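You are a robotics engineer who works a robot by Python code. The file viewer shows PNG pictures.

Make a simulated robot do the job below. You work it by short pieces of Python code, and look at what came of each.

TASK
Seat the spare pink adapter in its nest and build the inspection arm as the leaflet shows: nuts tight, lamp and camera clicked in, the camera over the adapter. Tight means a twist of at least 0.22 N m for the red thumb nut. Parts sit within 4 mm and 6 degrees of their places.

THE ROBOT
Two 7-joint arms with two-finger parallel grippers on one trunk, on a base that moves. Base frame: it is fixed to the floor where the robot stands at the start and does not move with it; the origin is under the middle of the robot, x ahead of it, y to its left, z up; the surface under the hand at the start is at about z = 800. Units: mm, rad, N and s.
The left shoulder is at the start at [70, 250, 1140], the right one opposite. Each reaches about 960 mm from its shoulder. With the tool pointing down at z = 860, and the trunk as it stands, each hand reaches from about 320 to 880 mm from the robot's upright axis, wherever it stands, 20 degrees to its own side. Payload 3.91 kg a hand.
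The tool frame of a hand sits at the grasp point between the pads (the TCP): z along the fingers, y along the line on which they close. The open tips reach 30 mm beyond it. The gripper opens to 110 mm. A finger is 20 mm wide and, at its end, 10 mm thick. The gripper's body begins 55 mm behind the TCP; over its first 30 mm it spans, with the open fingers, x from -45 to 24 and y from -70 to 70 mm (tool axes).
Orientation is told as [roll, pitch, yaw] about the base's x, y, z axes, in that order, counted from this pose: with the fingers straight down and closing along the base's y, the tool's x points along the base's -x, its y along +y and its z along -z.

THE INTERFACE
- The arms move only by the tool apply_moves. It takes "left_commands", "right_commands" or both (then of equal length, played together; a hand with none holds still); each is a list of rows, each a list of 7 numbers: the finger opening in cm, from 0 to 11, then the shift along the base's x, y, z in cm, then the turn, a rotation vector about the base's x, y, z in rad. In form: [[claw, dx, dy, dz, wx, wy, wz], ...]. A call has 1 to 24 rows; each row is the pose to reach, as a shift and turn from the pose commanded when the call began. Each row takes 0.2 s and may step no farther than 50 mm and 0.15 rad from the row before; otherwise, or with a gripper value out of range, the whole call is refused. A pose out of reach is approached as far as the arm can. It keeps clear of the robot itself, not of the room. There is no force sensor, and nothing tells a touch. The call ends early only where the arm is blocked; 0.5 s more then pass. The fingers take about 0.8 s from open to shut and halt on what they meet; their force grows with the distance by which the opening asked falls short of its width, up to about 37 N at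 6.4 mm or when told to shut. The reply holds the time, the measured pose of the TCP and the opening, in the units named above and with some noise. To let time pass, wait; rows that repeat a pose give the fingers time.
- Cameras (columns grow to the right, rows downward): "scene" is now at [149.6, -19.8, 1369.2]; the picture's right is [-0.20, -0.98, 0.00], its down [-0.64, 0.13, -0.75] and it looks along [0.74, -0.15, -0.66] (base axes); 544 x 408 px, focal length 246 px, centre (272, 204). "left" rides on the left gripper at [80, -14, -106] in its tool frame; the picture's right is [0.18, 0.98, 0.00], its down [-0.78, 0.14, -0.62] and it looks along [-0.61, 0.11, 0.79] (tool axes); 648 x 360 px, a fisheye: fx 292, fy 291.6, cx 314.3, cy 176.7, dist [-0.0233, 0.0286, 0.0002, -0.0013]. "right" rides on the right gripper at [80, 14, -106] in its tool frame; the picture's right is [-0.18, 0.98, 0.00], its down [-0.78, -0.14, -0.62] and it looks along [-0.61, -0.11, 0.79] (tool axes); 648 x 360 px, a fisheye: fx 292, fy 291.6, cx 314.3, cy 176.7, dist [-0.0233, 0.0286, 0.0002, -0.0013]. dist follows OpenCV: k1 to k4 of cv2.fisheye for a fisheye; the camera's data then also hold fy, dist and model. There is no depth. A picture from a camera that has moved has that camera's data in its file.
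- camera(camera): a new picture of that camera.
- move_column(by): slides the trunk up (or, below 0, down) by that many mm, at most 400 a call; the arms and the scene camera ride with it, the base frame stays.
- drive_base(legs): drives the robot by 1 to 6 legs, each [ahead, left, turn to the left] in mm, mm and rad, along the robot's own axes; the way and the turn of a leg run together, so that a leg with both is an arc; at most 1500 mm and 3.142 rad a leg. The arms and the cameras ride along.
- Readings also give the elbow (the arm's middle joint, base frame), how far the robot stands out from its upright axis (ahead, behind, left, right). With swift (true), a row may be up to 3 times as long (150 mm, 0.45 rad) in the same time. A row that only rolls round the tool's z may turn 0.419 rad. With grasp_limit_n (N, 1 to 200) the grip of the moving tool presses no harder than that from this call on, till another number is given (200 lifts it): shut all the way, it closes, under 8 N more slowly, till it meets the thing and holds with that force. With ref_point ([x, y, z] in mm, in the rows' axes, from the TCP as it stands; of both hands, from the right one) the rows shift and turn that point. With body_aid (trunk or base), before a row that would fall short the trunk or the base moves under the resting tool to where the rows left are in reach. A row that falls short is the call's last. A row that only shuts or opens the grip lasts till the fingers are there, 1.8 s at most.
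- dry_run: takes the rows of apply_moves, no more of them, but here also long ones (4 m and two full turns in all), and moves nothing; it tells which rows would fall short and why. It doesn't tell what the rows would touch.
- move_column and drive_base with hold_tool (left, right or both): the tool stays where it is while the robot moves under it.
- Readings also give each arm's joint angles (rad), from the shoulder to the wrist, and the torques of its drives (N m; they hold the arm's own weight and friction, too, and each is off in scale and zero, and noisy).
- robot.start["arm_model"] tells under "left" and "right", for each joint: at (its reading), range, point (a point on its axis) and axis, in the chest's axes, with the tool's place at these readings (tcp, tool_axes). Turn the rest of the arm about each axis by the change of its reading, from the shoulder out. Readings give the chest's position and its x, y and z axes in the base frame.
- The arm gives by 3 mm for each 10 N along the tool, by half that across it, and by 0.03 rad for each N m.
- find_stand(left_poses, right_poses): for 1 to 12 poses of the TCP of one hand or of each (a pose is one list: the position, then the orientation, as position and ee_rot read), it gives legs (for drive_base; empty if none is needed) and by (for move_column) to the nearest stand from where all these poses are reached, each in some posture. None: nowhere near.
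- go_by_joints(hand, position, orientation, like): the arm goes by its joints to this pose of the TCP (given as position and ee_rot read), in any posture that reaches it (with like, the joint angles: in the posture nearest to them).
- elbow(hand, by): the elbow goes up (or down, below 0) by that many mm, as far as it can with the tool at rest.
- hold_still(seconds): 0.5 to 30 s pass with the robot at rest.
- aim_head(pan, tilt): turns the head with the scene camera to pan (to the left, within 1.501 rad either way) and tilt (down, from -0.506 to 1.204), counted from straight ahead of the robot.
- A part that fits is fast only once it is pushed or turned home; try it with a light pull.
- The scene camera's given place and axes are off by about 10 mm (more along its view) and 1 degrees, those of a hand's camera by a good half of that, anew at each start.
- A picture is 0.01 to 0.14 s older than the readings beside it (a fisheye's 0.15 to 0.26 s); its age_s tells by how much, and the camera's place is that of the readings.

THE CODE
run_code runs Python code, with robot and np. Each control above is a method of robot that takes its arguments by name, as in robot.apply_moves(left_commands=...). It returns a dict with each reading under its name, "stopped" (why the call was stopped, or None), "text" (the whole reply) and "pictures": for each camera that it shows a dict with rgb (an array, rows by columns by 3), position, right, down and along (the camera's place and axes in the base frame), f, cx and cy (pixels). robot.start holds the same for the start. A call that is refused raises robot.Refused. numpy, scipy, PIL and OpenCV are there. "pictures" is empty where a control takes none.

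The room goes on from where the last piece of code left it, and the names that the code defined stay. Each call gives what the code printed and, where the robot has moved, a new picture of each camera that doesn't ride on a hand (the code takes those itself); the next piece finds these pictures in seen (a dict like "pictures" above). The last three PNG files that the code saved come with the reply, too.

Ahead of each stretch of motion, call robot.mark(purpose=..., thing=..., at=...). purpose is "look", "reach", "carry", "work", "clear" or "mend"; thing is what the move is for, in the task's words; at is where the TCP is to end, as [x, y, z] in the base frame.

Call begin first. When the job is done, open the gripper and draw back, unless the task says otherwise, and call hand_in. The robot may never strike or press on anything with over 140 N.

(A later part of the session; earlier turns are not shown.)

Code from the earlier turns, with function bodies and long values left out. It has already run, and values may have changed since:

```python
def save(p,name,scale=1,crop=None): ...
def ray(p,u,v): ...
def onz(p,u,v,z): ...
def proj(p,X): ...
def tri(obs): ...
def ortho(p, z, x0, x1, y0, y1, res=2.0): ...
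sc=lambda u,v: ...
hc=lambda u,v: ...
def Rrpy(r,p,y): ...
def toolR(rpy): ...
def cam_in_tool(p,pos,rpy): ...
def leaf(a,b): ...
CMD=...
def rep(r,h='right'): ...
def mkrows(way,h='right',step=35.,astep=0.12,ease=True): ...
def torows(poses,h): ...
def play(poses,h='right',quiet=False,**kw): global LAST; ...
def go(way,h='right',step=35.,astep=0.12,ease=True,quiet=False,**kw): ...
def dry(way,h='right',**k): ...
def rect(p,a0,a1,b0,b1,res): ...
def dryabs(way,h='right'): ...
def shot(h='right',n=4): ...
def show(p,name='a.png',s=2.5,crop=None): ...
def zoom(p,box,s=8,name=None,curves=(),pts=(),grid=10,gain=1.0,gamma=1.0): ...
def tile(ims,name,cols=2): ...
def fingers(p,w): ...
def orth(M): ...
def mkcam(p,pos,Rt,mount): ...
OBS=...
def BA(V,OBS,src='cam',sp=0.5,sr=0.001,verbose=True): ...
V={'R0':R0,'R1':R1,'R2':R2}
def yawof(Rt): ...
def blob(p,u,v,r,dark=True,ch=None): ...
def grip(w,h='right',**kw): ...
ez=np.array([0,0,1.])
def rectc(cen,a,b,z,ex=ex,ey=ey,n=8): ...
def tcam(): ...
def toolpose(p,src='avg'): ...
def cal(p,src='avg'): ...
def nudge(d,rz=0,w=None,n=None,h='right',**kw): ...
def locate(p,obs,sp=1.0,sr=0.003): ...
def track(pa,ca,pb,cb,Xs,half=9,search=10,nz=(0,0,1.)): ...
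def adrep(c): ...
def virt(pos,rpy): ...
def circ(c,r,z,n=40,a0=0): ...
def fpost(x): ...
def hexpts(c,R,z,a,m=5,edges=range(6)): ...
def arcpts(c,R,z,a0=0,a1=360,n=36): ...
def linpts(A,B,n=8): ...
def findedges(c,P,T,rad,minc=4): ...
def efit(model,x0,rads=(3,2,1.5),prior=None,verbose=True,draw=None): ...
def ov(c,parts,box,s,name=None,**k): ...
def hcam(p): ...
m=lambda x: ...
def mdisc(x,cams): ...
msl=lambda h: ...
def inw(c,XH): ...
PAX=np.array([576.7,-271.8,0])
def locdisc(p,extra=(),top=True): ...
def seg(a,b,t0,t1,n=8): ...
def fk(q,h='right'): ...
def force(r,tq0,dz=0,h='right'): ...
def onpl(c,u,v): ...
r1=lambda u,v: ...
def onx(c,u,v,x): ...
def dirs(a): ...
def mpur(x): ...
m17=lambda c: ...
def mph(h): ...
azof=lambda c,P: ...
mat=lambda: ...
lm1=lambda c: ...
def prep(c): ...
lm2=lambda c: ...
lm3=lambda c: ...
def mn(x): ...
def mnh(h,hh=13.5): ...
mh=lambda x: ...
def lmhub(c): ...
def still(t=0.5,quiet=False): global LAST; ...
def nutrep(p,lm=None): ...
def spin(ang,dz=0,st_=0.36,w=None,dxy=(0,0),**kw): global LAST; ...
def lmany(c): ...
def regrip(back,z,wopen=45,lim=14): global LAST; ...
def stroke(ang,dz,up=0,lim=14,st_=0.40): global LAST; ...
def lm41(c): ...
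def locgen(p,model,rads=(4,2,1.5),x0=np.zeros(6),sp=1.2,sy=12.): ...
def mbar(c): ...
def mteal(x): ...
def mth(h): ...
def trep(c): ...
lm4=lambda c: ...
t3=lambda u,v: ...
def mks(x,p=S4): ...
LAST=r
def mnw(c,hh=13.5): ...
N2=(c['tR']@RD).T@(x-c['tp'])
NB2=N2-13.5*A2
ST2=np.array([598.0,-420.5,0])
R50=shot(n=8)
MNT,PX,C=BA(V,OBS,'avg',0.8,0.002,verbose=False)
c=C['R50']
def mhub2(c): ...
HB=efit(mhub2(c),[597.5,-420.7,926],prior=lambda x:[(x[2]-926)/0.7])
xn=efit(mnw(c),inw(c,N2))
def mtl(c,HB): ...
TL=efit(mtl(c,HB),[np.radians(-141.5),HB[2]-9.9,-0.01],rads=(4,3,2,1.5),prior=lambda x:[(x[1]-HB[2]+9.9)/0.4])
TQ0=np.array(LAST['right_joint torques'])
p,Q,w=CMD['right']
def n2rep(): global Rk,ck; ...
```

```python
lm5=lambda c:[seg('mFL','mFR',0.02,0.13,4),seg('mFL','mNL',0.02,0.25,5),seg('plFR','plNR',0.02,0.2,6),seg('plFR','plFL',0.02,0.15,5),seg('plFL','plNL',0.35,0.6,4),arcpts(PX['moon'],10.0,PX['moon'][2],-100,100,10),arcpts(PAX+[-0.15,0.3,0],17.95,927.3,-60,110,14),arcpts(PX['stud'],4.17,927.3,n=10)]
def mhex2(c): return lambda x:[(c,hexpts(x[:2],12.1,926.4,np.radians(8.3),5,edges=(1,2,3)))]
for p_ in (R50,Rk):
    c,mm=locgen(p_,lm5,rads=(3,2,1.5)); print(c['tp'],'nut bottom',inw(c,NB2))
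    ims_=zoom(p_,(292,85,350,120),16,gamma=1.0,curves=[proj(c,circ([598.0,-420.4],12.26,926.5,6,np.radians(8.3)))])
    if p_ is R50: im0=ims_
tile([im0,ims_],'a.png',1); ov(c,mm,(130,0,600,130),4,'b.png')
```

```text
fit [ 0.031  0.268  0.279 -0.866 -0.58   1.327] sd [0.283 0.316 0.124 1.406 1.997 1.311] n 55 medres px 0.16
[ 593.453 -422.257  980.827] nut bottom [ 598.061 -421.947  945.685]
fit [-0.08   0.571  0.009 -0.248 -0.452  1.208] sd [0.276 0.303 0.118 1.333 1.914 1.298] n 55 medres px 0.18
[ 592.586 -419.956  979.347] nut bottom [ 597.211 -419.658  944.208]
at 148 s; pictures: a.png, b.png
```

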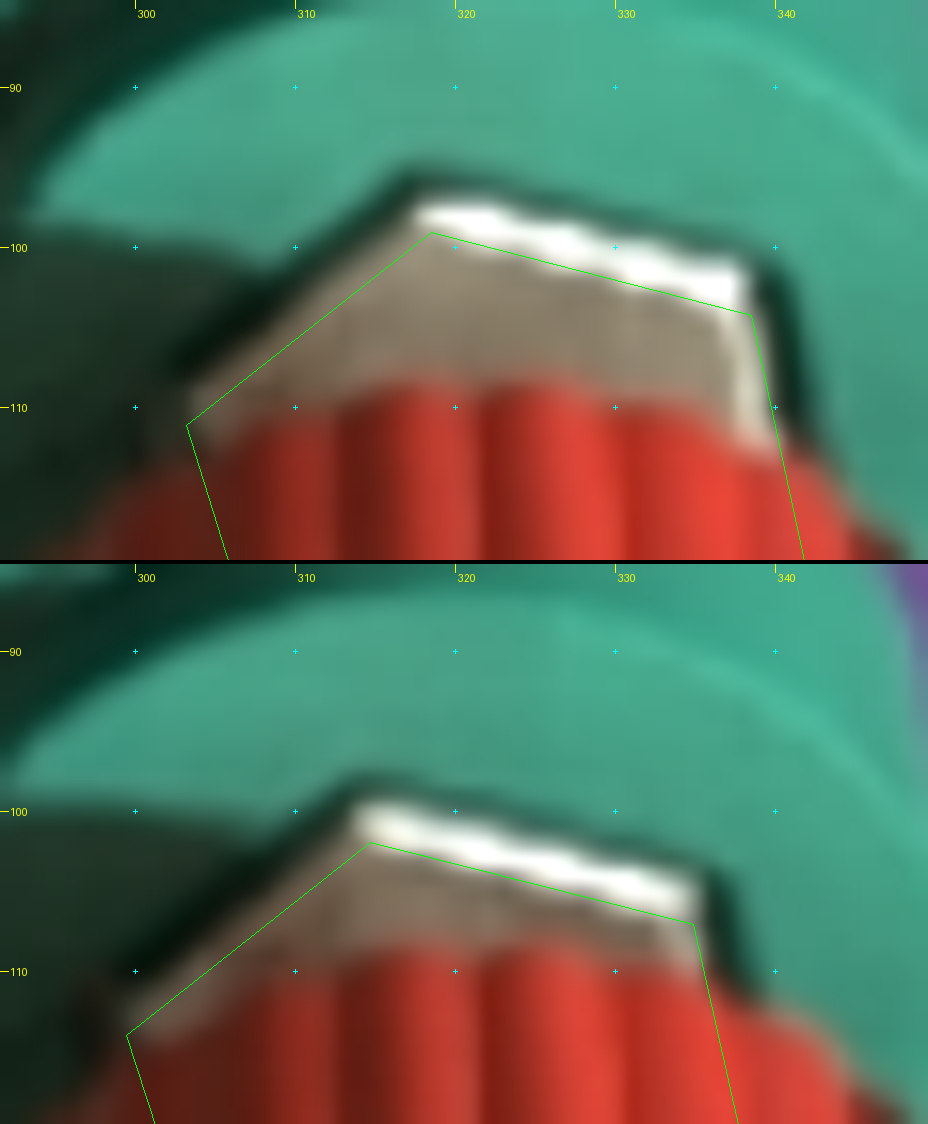

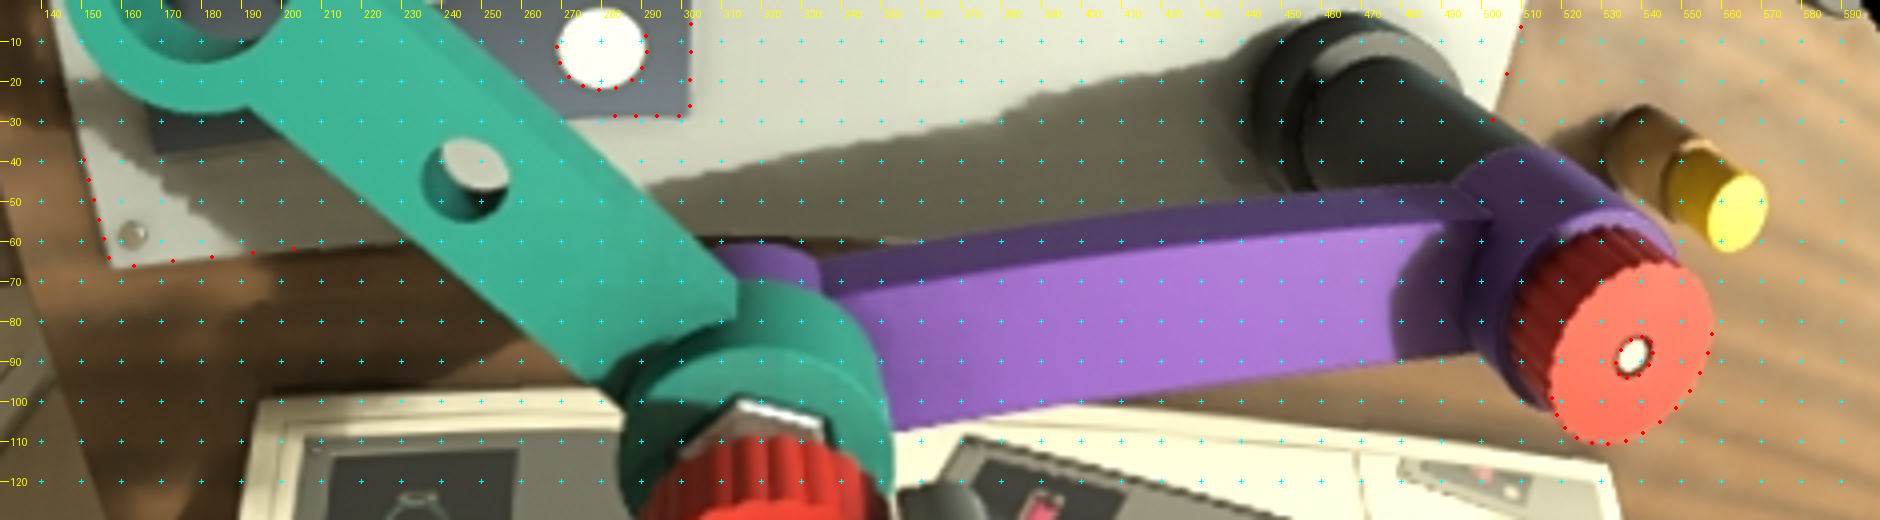

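```python
ST2=np.array([596.9,-420.75,0])
p,Q,w=CMD['right']
play([(p+[-0.1,-0.7,-d],Q,w) for d in (0.5,2.5,5,7,7)])
print(force(LAST,TQ0,-30))
def n2rep():
    global Rk,ck
    Rk=shot(n=6); ck,mm=locgen(Rk,lm5,rads=(3,2,1.5)); print('nut bottom',inw(ck,NB2)-ST2,'cmd',CMD['right'][0])
    x2=efit(mnw(ck),inw(ck,N2),verbose=False); print('   seen',x2-[0,0,13.5]-ST2)
    ov(ck,[a[1] for a in mnw(ck)(x2)],(275,50,370,185),6,'a.png',gamma=0.8)
n2rep()
```

```text
t 148.7 pos [593.4, -420.5, 971.9] rot [-0.008, -0.156, 0.095] w 34.7 stop None
  q [1.513, 1.443, -1.388, 2.145, -1.604, 1.555, -2.536] tq [8.89, 0.37, 10.65, 0.2, -0.06, -0.11, -0.01]
(array([-0.4, -0.3, -0.1]), -0.01)
fit [ 0.236 -0.058  1.964 -1.078 -0.563  1.79 ] sd [0.269 0.296 0.117 1.355 1.946 1.316] n 55 medres px 0.23
nut bottom [  1.4     0.946 938.59 ] cmd [ 593.66  -421.92   973.623]
   seen [  1.804   0.97  938.114]
at 149 s; pictures: scene, a.png
```

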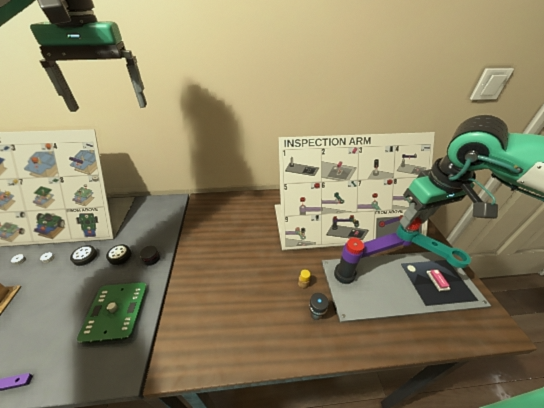

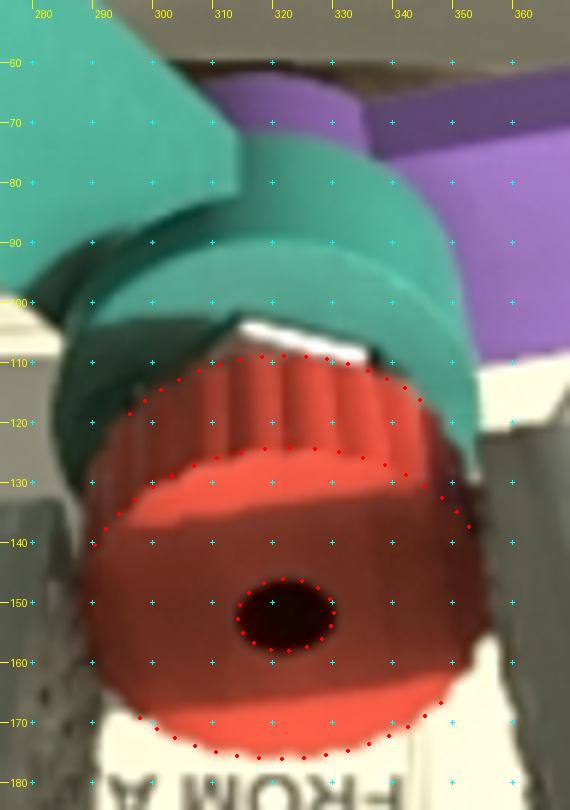

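```python
p,Q,w=CMD['right']
play([(p+[-0.4,-0.3,-d],Q,w) for d in (2,4.5,6.5,7,7)])
print(force(LAST,TQ0,-30)); n2rep()
```

```text
t 149.8 pos [593.9, -420.6, 965.6] rot [-0.006, -0.152, 0.097] w 34.7 stop None
  q [1.501, 1.445, -1.393, 2.145, -1.613, 1.541, -2.538] tq [8.97, 0.75, 10.04, 0.19, -0.27, -0.25, -0.01]
(array([-1.6,  0. ,  1.2]), -0.01)
fit [ 0.046 -0.767 -0.167 -1.102 -0.701 -0.502] sd [0.258 0.274 0.106 1.276 1.948 1.281] n 58 medres px 0.16
nut bottom [  1.141   0.707 930.719] cmd [ 593.26  -422.22   966.623]
   seen [  0.866   0.678 930.848]
at 150 s; pictures: scene, a.png
```

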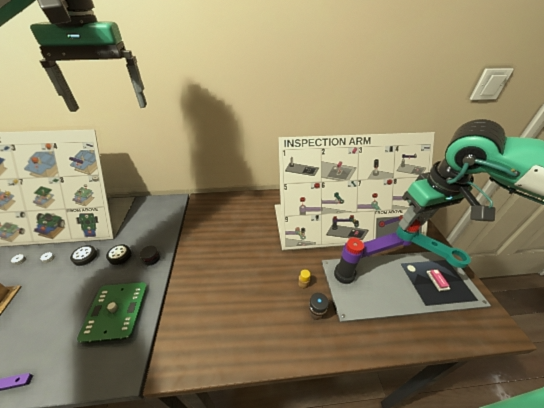

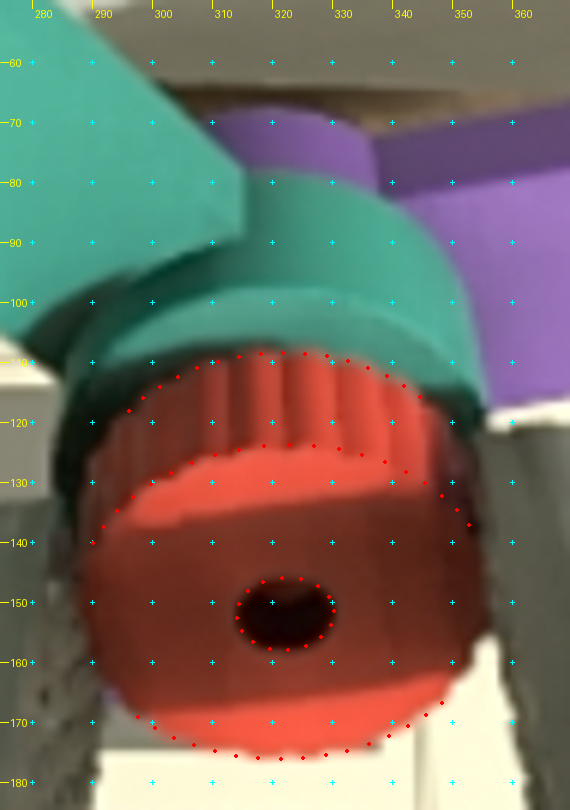

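```python
p,Q,w=CMD['right']
play([(p+[-0.3,0,-d],Q,w) for d in (1.2,2.2,2.2)])
print(force(LAST,TQ0,-30)); n2rep(); zoom(Rk,(305,138,340,168),16,'b.png',gain=3,gamma=0.6)
```

```text
t 150.5 pos [593.9, -420.6, 965.6] rot [-0.006, -0.154, 0.097] w 34.7 stop None
  q [1.501, 1.443, -1.393, 2.147, -1.614, 1.541, -2.536] tq [7.77, -0.32, 8.5, 1.28, 0.53, -0.35, -0.05]
(array([-0.1, -3. ,  4.3]), -0.05)
fit [-0.068 -0.73  -0.209 -1.712 -0.486 -0.844] sd [0.252 0.283 0.103 1.333 1.885 1.26 ] n 59 medres px 0.18
nut bottom [  1.092   0.758 930.642] cmd [ 592.96  -422.22   964.423]
   seen [  0.917   0.735 930.632]
at 151 s; pictures: scene, a.png, b.png
```

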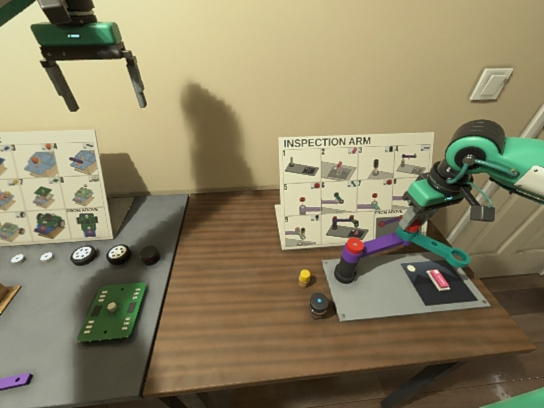

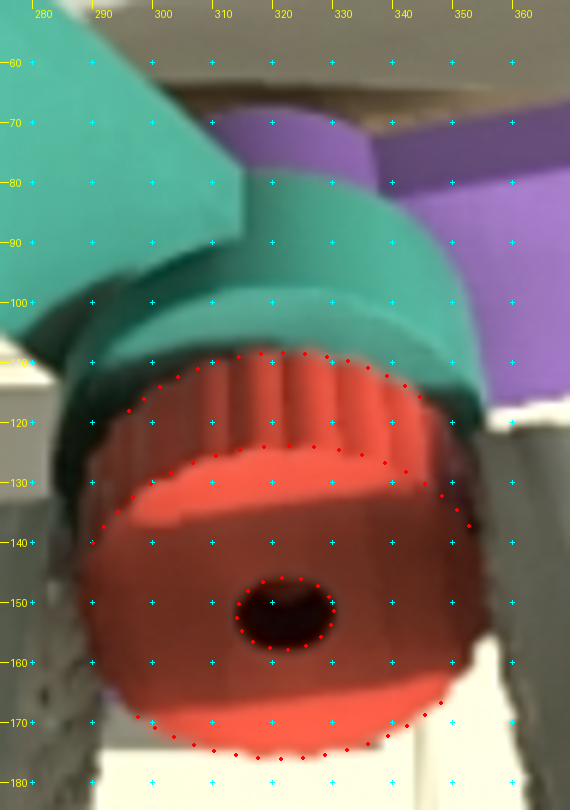

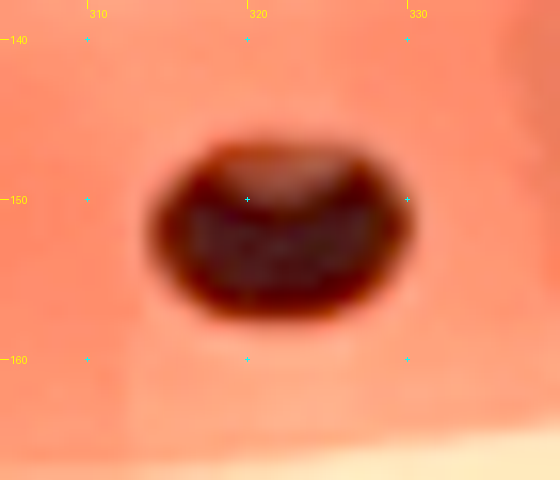

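```python
robot.mark(purpose='work',thing='second red thumb nut',at=[598,-420,958])
p,Q,w=CMD['right']
play([(p+[0,0,1],Q,45.)]+mkrows([([598,-421.3,964.5],[0,0,0.36],45)],astep=0.09,step=5,ease=False)[:0],quiet=True)
poses=mkrows([([598,-421.3,964.5],[0,0,0.36],45)],astep=0.11,step=5,ease=False); play(poses+poses[-1:])
TQ0=np.array(LAST['right_joint torques'])
R51=shot(n=6); h=hcam(R51); uv=blob(R51,*proj(h,[0,0,-19])[0],14,True,0)
x=efit(mnh(h),onz(h,*uv,-19)); ov(h,[a[1] for a in mnh(h)(x)],(260,70,385,195),7,'a.png',gamma=0.7)
```

```text
t 152.4 pos [600.2, -419.2, 963.3] rot [-0.004, 0.005, 0.363] w 44.3 stop None
  q [1.501, 1.36, -1.405, 2.056, -1.543, 1.667, -2.808] tq [10.05, 1.32, 10.32, 0.93, -0.03, 0.08, 0.02]
fit [ -2.479  -2.022 -18.791] sd [0.153 0.061 0.268] n 66 medres px 0.25
at 152 s; pictures: scene, a.png
```

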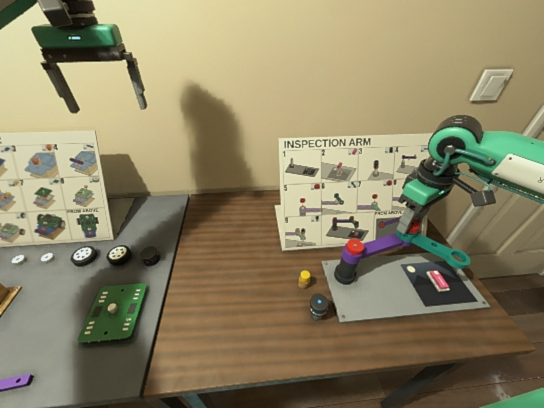

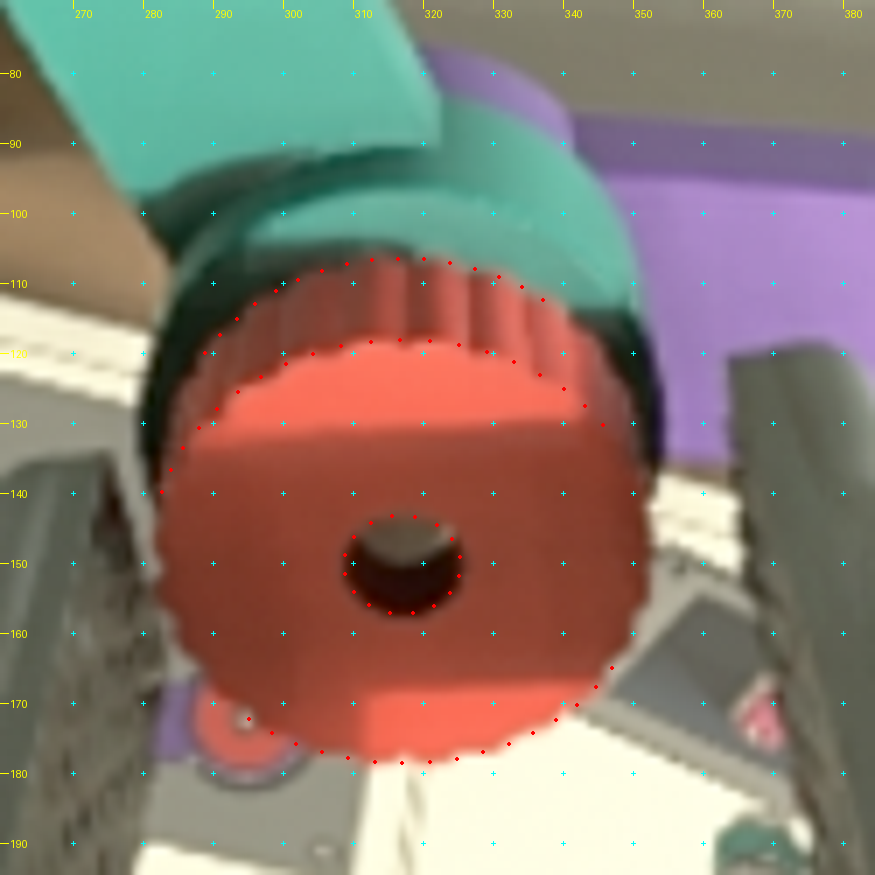

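```python
p,Q,w=CMD['right']
play([(p+[-1.3,-2.1,0.5],Q,w)]*3)
R52=shot(n=6); h=hcam(R52); uv=blob(R52,*proj(h,[0,0,-19])[0],14,True,0)
x=efit(mnh(h),onz(h,*uv,-19)); print(Q@[x[0],x[1],0],CMD['right'][0])
```

```text
t 153.1 pos [597.7, -420.5, 963.3] rot [-0.003, 0.003, 0.36] w 44.3 stop None
  q [1.501, 1.368, -1.403, 2.059, -1.543, 1.667, -2.812] tq [10.66, 0.5, 10.65, 0.71, 0.07, 0.08, 0.05]
fit [  0.502  -0.362 -18.901] sd [0.162 0.059 0.266] n 64 medres px 0.25
[ 0.598 -0.162 -0.   ] [ 596.7 -423.4  965. ]
at 153 s; pictures: scene
```

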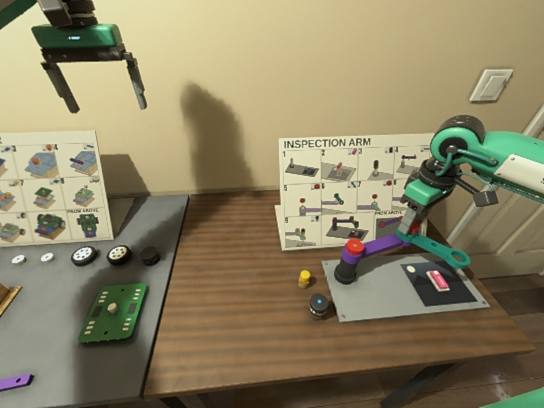

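```python
p,Q,w=CMD['right']; n=15; ang=-5.65
rows=[[0,0.03,0,0,0,0,0]]+[[0,0.03,0,(-2.0*min(1,i/2)-1.2*i/n)/10,0,0,ang*i/n] for i in range(1,n+1)]
LAST=robot.apply_moves(right_commands=rows,grasp_limit_n=14); CMD['right']=[p+[0.3,0,-3.2],Rrpy(0,0,ang)@Q,0.]
rep(LAST); print(force(LAST,TQ0,-25))
R53=shot(n=6); x=efit(mnh(hcam(R53)),[0.3,0,-19])
tile([zoom(R52,(275,85,370,190),7,gamma=0.6),zoom(R53,(275,85,370,190),7,gamma=0.6)],'a.png'); show(R53,'b.png',2.5)
```

```text
t 157.5 pos [598.1, -420.9, 962.7] rot [-0.006, -0.002, 0.993] w 35.1 stop None
  q [1.539, 1.374, -1.443, 2.059, -1.538, 1.655, 2.838] tq [9.74, -0.17, 10.91, 0.36, 0.16, -0.04, 0.02]
(array([-0. , -1.1, -0.5]), 0.0)
fit [  0.853  -0.05  -18.402] sd [0.171 0.065 0.291] n 66 medres px 0.26
at 158 s; pictures: scene, a.png, b.png
```

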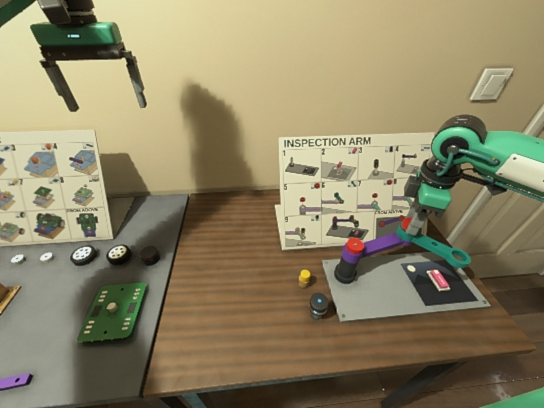

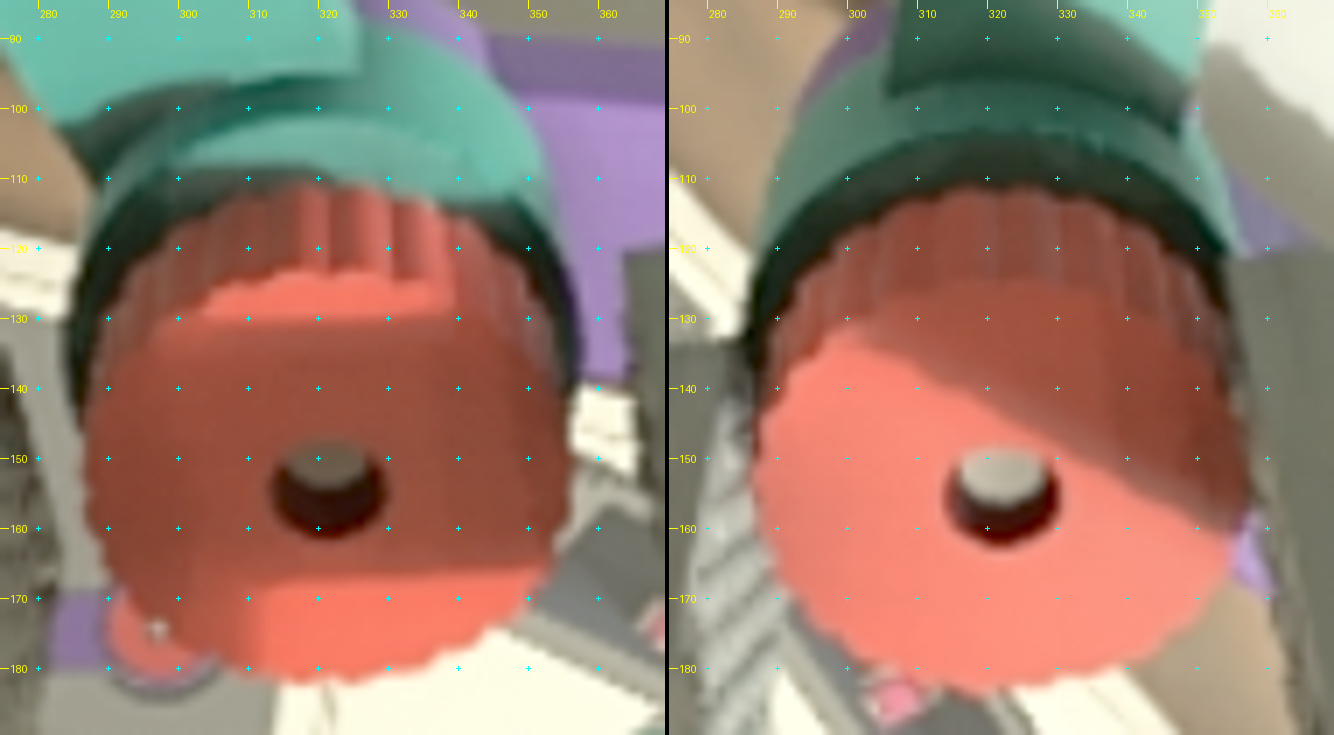

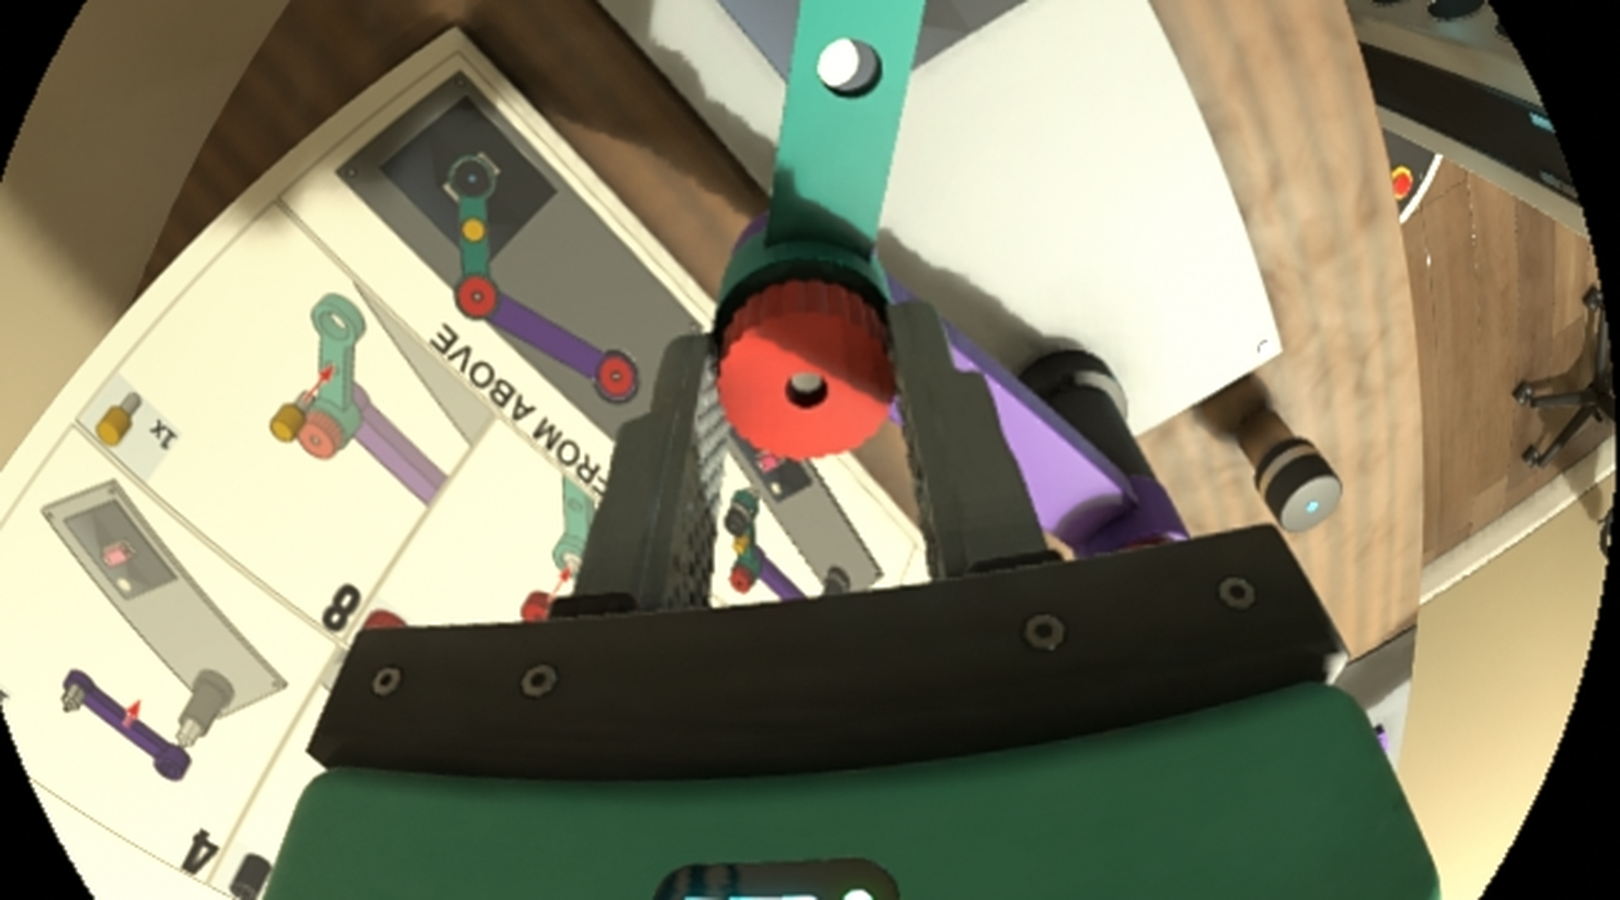

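```python
robot.mark(purpose="work",thing="red thumb nut on the teal link",at=[597,-423,958])
regrip(5.65,CMD['right'][0][2]+0.5)
pA=shot(n=2)
stroke(-5.65,-1.1)
pB=shot(n=2)
from PIL import Image
Image.fromarray(np.vstack([pA['rgb'],pB['rgb']]).astype(np.uint8)).resize((1296,1440),Image.LANCZOS).save('a.png')
```

```text
t 161.2 pos [598.1, -421.4, 960.2] rot [-0.002, -0.002, 0.363] w 45.2 stop None
  q [1.501, 1.374, -1.415, 2.059, -1.546, 1.651, -2.82] tq [10.03, 1.1, 10.99, 0.32, 0.09, 0.16, -0.01]
t 165.7 pos [598.4, -420.9, 960.8] rot [-0.004, 0.0, 0.987] w 34.3 stop None
  q [1.456, 1.372, -1.372, 2.061, -1.557, 1.653, 2.84] tq [10.83, 2.5, 12.18, 0.13, -0.27, 0.11, 0.05]
  force (array([-0.6,  1.1, -3.5]), 0.03)
at 166 s; pictures: scene, a.png
```

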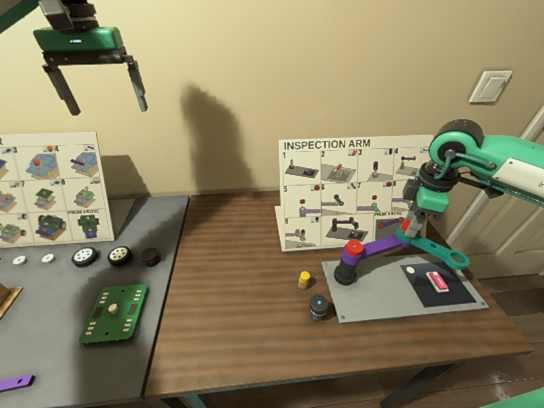

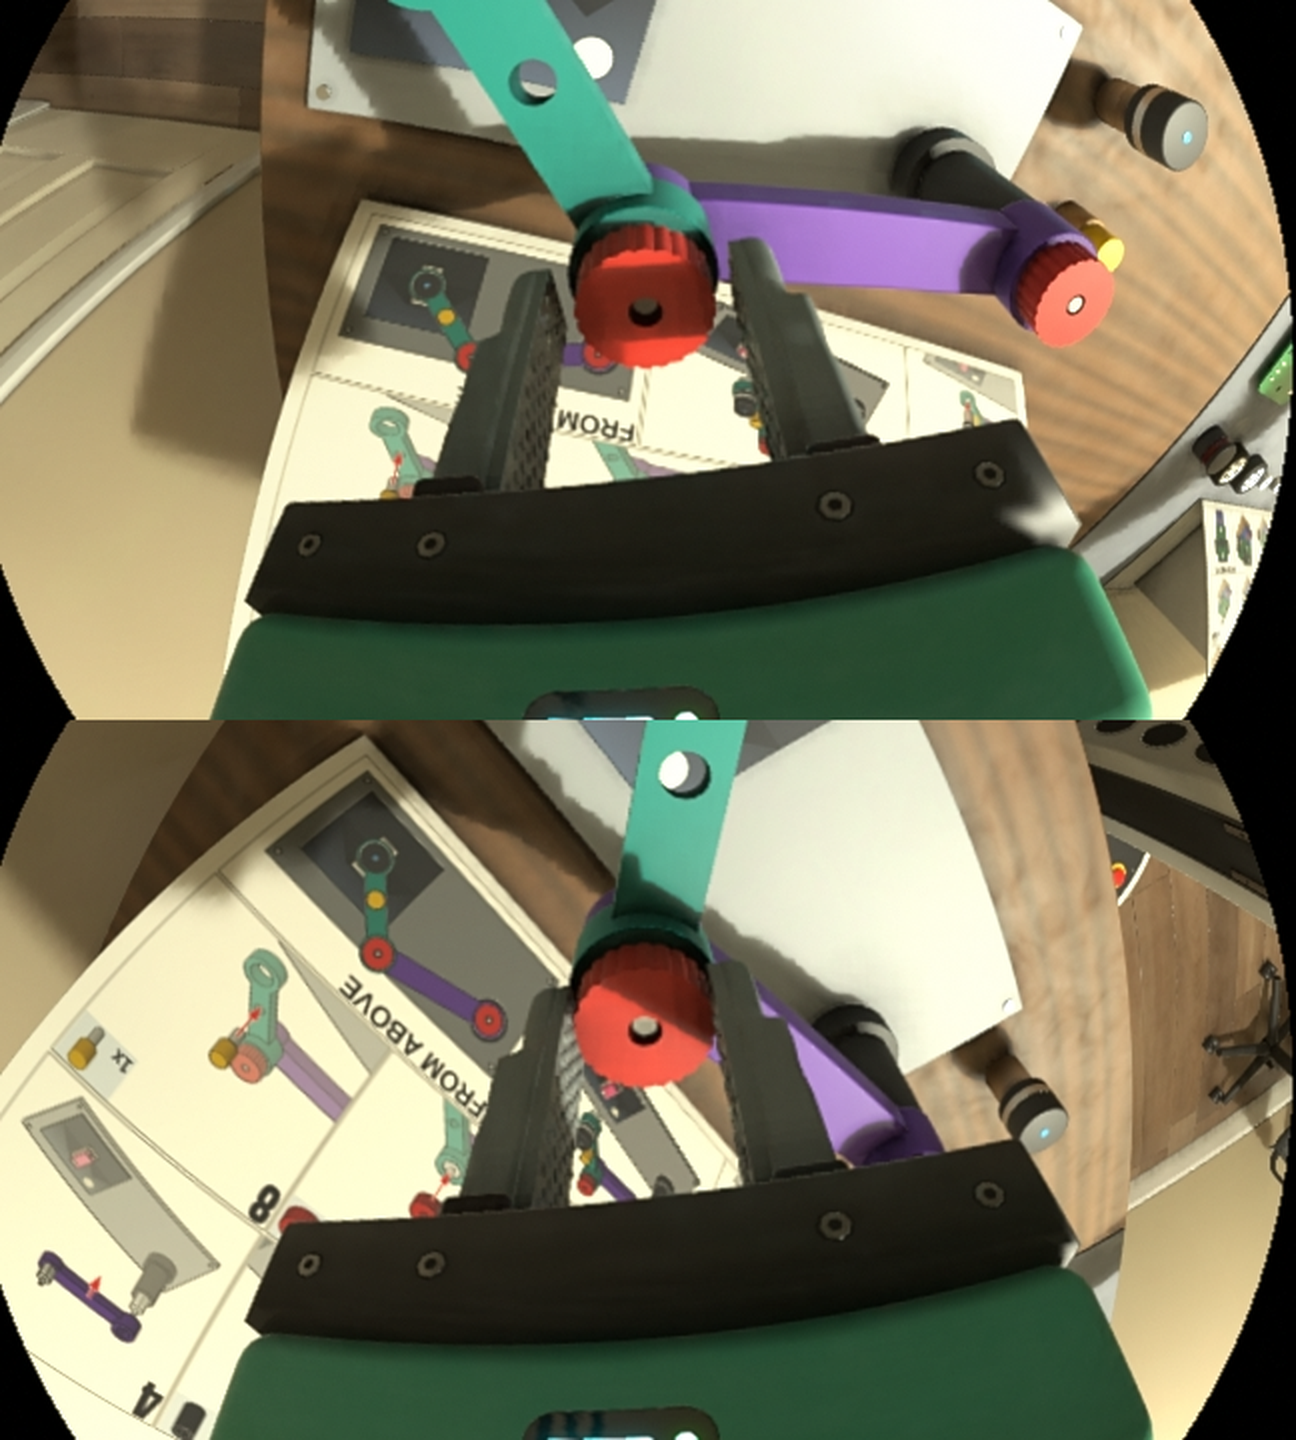

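```python
a=np.asarray(Image.fromarray(pA['rgb'].astype(np.uint8)).crop((260,70,400,200)).resize((840,780),Image.LANCZOS))
b=np.asarray(Image.fromarray(pB['rgb'].astype(np.uint8)).crop((260,70,400,200)).resize((840,780),Image.LANCZOS))
Image.fromarray(np.hstack([a,b])).save('a.png')
```

```text
at 166 s; pictures: a.png
```

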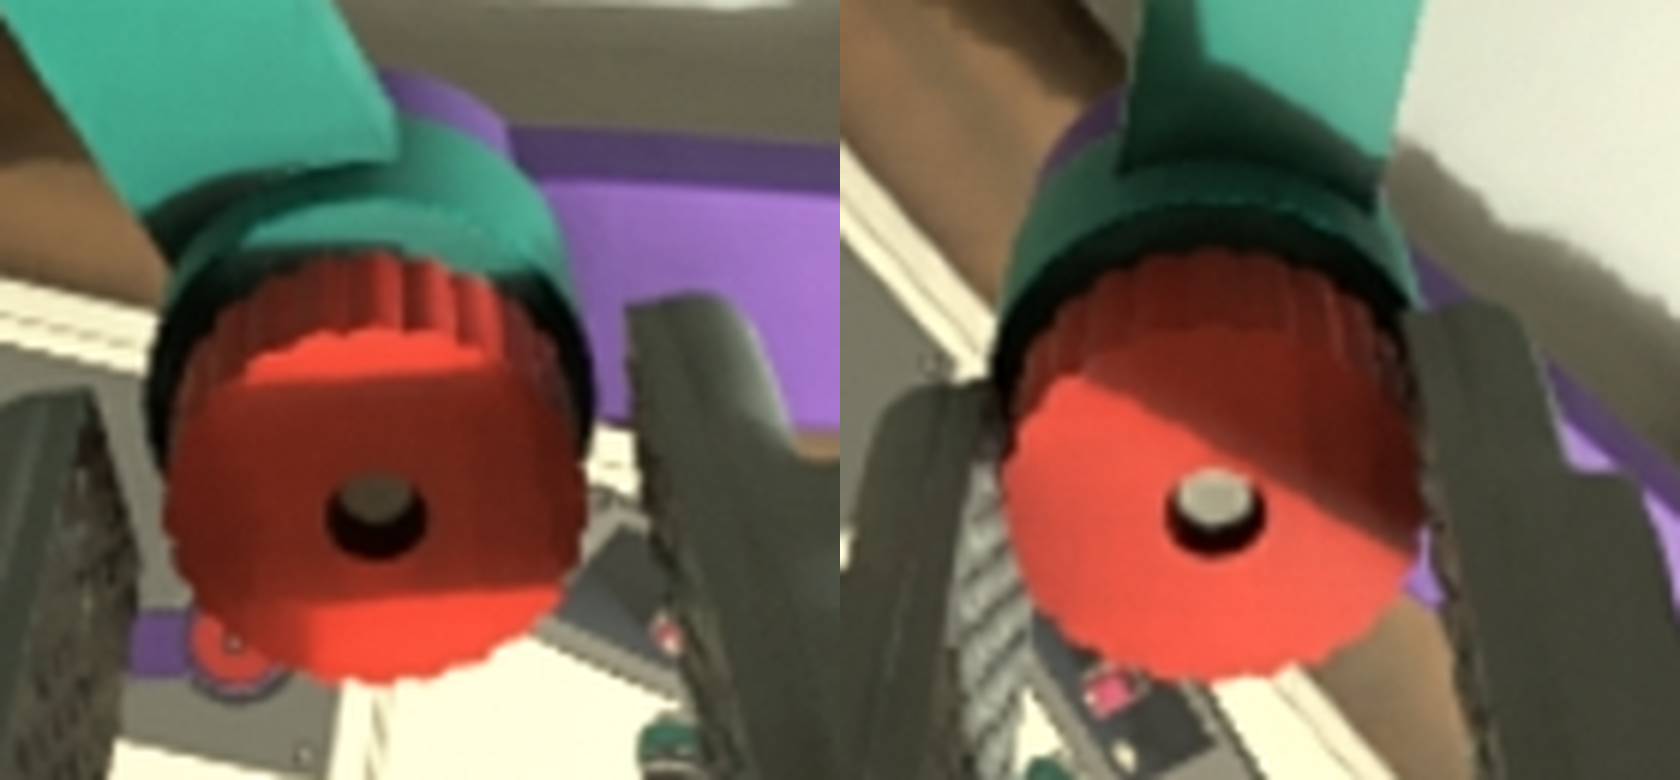

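```python
for p in (pA,pB):
    h=hcam(p); x=efit(mnh(h),[0,0,-18.4])
regrip(5.65,CMD['right'][0][2]+0.3)
pA=shot(n=2); x=efit(mnh(hcam(pA)),[0,0,-18.4])
stroke(-5.65,-1.1)
pB=shot(n=2); x=efit(mnh(hcam(pB)),[0,0,-18.4])
def two(pA,pB):
    a=np.asarray(Image.fromarray(pA['rgb'].astype(np.uint8)).crop((260,70,400,200)).resize((700,650),Image.LANCZOS))
    b=np.asarray(Image.fromarray(pB['rgb'].astype(np.uint8)).crop((260,70,400,200)).resize((700,650),Image.LANCZOS))
    Image.fromarray(np.hstack([a,b])).save('a.png')
two(pA,pB)
```

```text
fit [  0.78    0.047 -18.18 ] sd [0.196 0.07  0.324] n 61 medres px 0.34
fit [  0.402   0.004 -18.028] sd [0.155 0.061 0.259] n 67 medres px 0.28
t 169.4 pos [598.8, -421.2, 960.9] rot [0.0, 0.003, 0.363] w 45.4 stop None
  q [1.433, 1.368, -1.346, 2.056, -1.555, 1.663, -2.819] tq [10.01, 1.62, 10.5, 0.68, 0.14, 0.14, -0.02]
fit [  0.488   0.646 -18.348] sd [0.167 0.065 0.267] n 65 medres px 0.35
t 173.8 pos [597.1, -420.8, 959.4] rot [-0.005, -0.003, 0.992] w 34.6 stop None
  q [1.508, 1.375, -1.426, 2.063, -1.548, 1.642, 2.838] tq [10.6, 2.25, 11.66, 0.02, -0.51, 0.29, -0.03]
  force (array([-0.6,  2.4, -2.5]), -0.05)
fit [  0.328  -0.047 -18.176] sd [0.161 0.061 0.262] n 65 medres px 0.25
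at 174 s; pictures: scene, a.png
```

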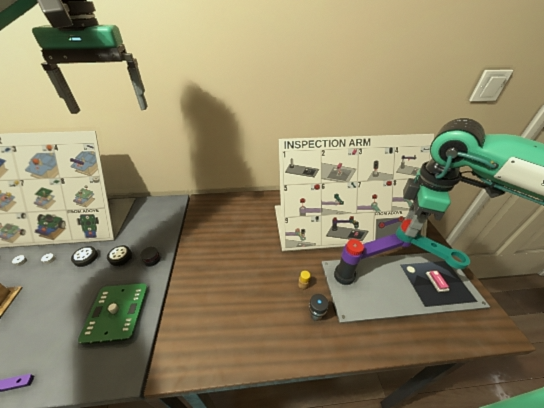

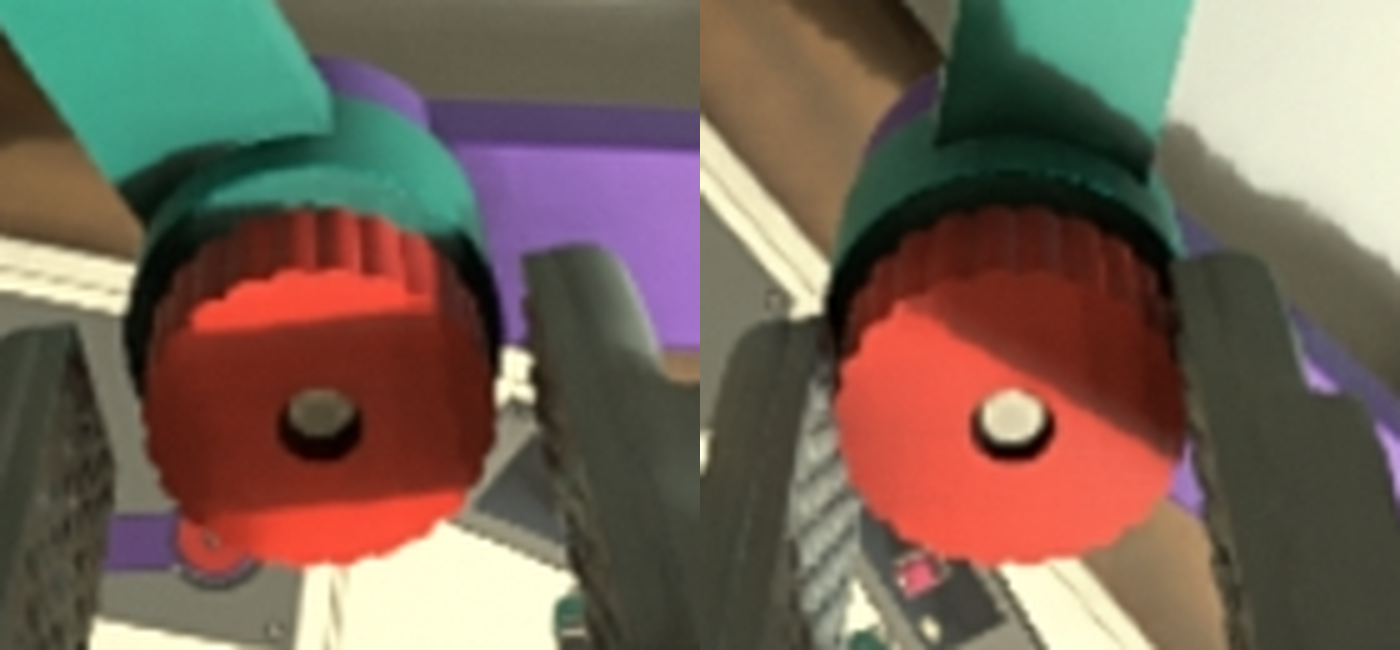

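```python
regrip(5.65,CMD['right'][0][2]+0.3)
pA=shot(n=2); x=efit(mnh(hcam(pA)),[0,0,-18.4])
stroke(-5.65,-1.1)
pB=shot(n=3); x=efit(mnh(hcam(pB)),[0,0,-18.4])
two(pA,pB)
h=hcam(pB)
for z0 in (-21,-22.5):
    xs=efit(lambda y:[(h,arcpts(x[:2],y[1],y[0],-90,90,14))],[z0,3.3],prior=lambda y:[(y[1]-3.3)/0.1])
```

```text
t 177.6 pos [597.2, -420.9, 959.9] rot [0.002, -0.002, 0.359] w 44.7 stop None
  q [1.443, 1.372, -1.361, 2.059, -1.557, 1.653, -2.815] tq [9.72, 1.73, 10.56, 0.81, 0.15, 0.16, -0.01]
fit [  0.766   0.419 -18.931] sd [0.163 0.065 0.26 ] n 58 medres px 0.25
t 182.0 pos [597.1, -420.9, 958.9] rot [-0.004, 0.0, 0.991] w 35.3 stop None
  q [1.45, 1.37, -1.37, 2.061, -1.559, 1.653, 2.838] tq [10.11, 0.75, 10.67, 0.75, 0.12, -0.2, -0.11]
  force (array([-0.6, -1.3, -0.3]), -0.13)
fit [  0.363   0.007 -18.488] sd [0.165 0.06  0.284] n 63 medres px 0.3
fit [-19.307   3.053] sd [0.208 0.091] n 15 medres px 0.12
fit [-19.314   3.064] sd [0.206 0.09 ] n 15 medres px 0.09
at 182 s; pictures: scene, a.png
```

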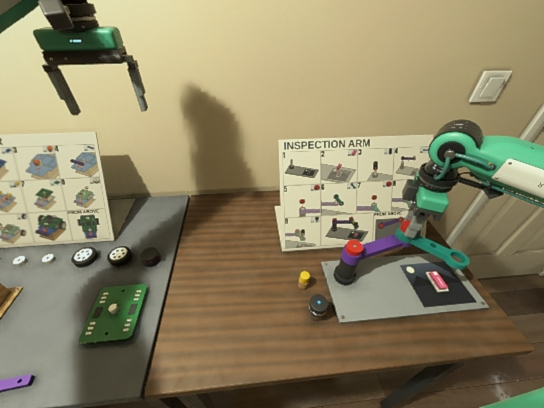

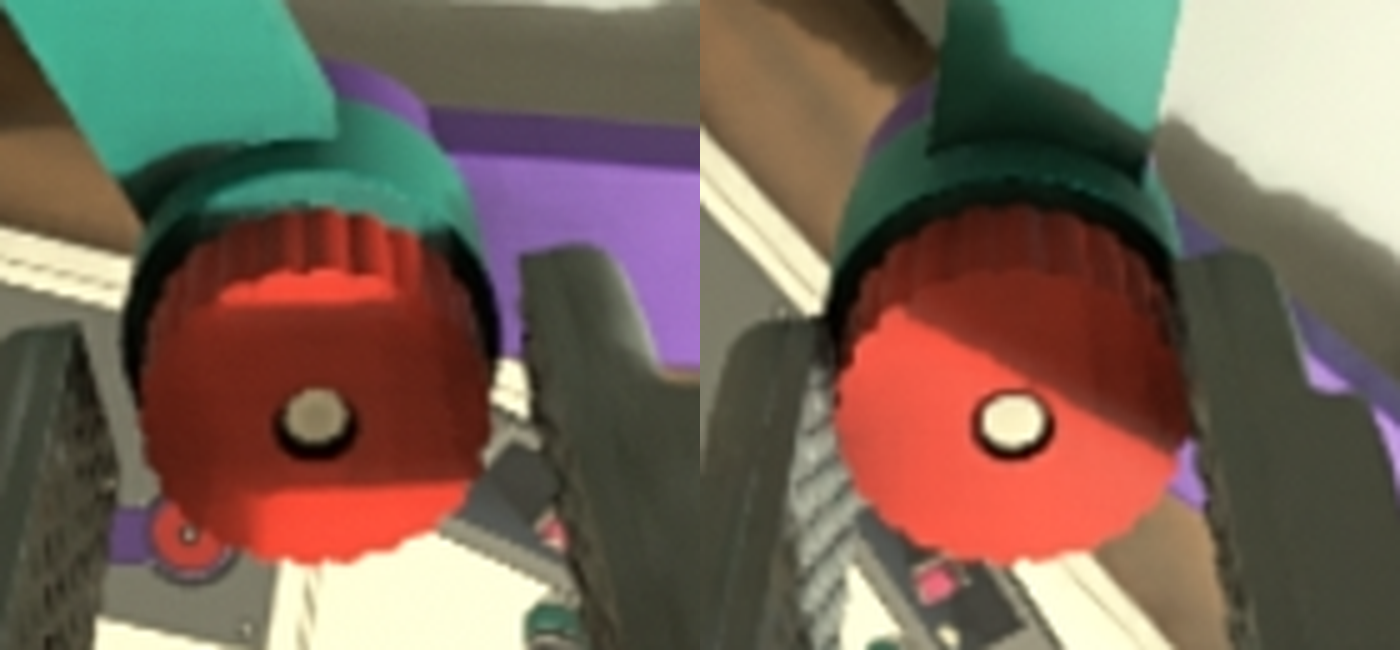

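```python
regrip(5.65,CMD['right'][0][2]+0.6)
pA=shot(n=2); x=efit(mnh(hcam(pA)),[0,0,-18.4])
stroke(-2.8,-0.6)
pB=shot(n=3); x=efit(mnh(hcam(pB)),[0,0,-18.4])
two(pA,pB)
h=hcam(pB)
xs=efit(lambda y:[(h,arcpts(x[:2],y[1],y[0],-90,90,14))],[-19,3.1],prior=lambda y:[(y[1]-3.1)/0.1])
```

```text
t 185.7 pos [599.4, -421.9, 959.4] rot [0.002, 0.001, 0.368] w 45.2 stop None
  q [1.457, 1.368, -1.37, 2.054, -1.55, 1.662, -2.824] tq [10.15, 1.36, 10.55, 0.79, -0.01, 0.12, 0.03]
fit [  0.484   0.592 -20.318] sd [0.159 0.07  0.28 ] n 54 medres px 0.31
t 189.3 pos [597.7, -421.3, 957.6] rot [-0.001, -0.002, -2.441] w 34.3 stop None
  q [1.475, 1.37, -1.396, 2.056, -1.552, 1.651, -0.016] tq [9.67, 1.02, 10.49, 0.37, -0.72, -0.47, -0.1]
  force (array([-4. ,  0.8,  2.1]), -0.12)
fit [ -0.217  -0.165 -20.156] sd [0.154 0.068 0.263] n 58 medres px 0.24
fit [-20.304   3.093] sd [0.169 0.067] n 15 medres px 0.02
at 189 s; pictures: scene, a.png
```

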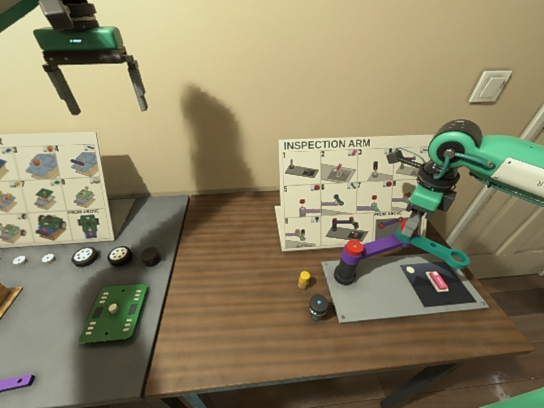

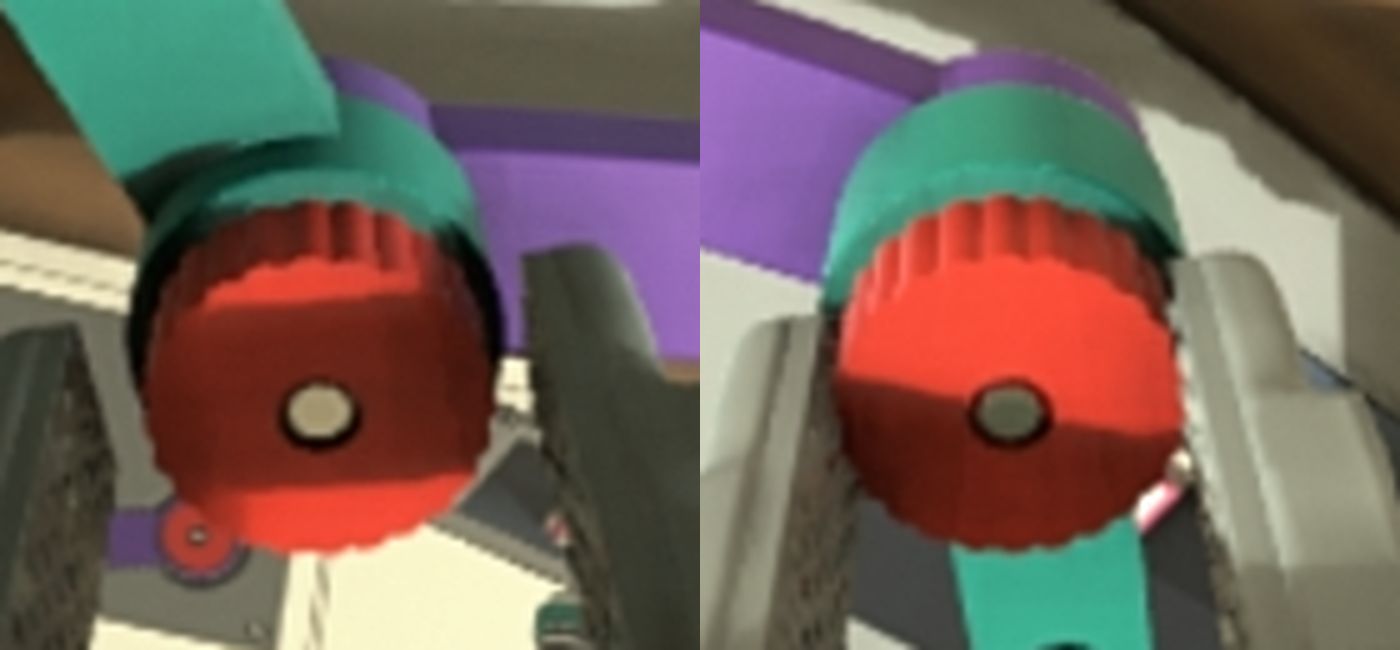

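```python
def tq7(n=1):
    return LAST['right_joint torques'][6]
r=spin(-0.74,dz=-0.15,st_=0.38)
pB=shot(n=3); x=efit(mnh(hcam(pB)),[0,0,-20]); h=hcam(pB)
xs=efit(lambda y:[(h,arcpts(x[:2],y[1],y[0],-90,90,14))],[-20,3.1],prior=lambda y:[(y[1]-3.1)/0.1])
two(pA,pB); pA=pB
```

```text
t 190.2 pos [598.2, -421.0, 957.1] rot [-0.005, -0.006, 3.114] w 34.7 stop None
  q [1.445, 1.37, -1.367, 2.054, -1.552, 1.653, 0.71] tq [10.19, 1.99, 11.17, -0.94, -0.47, 0.15, 0.27]
  force (array([-1.1,  1.9, -1. ]), 0.25)
fit [  0.701  -0.065 -19.278] sd [0.167 0.075 0.283] n 57 medres px 0.3
fit [-19.749   3.087] sd [0.175 0.067] n 15 medres px 0.08
at 190 s; pictures: scene, a.png
```

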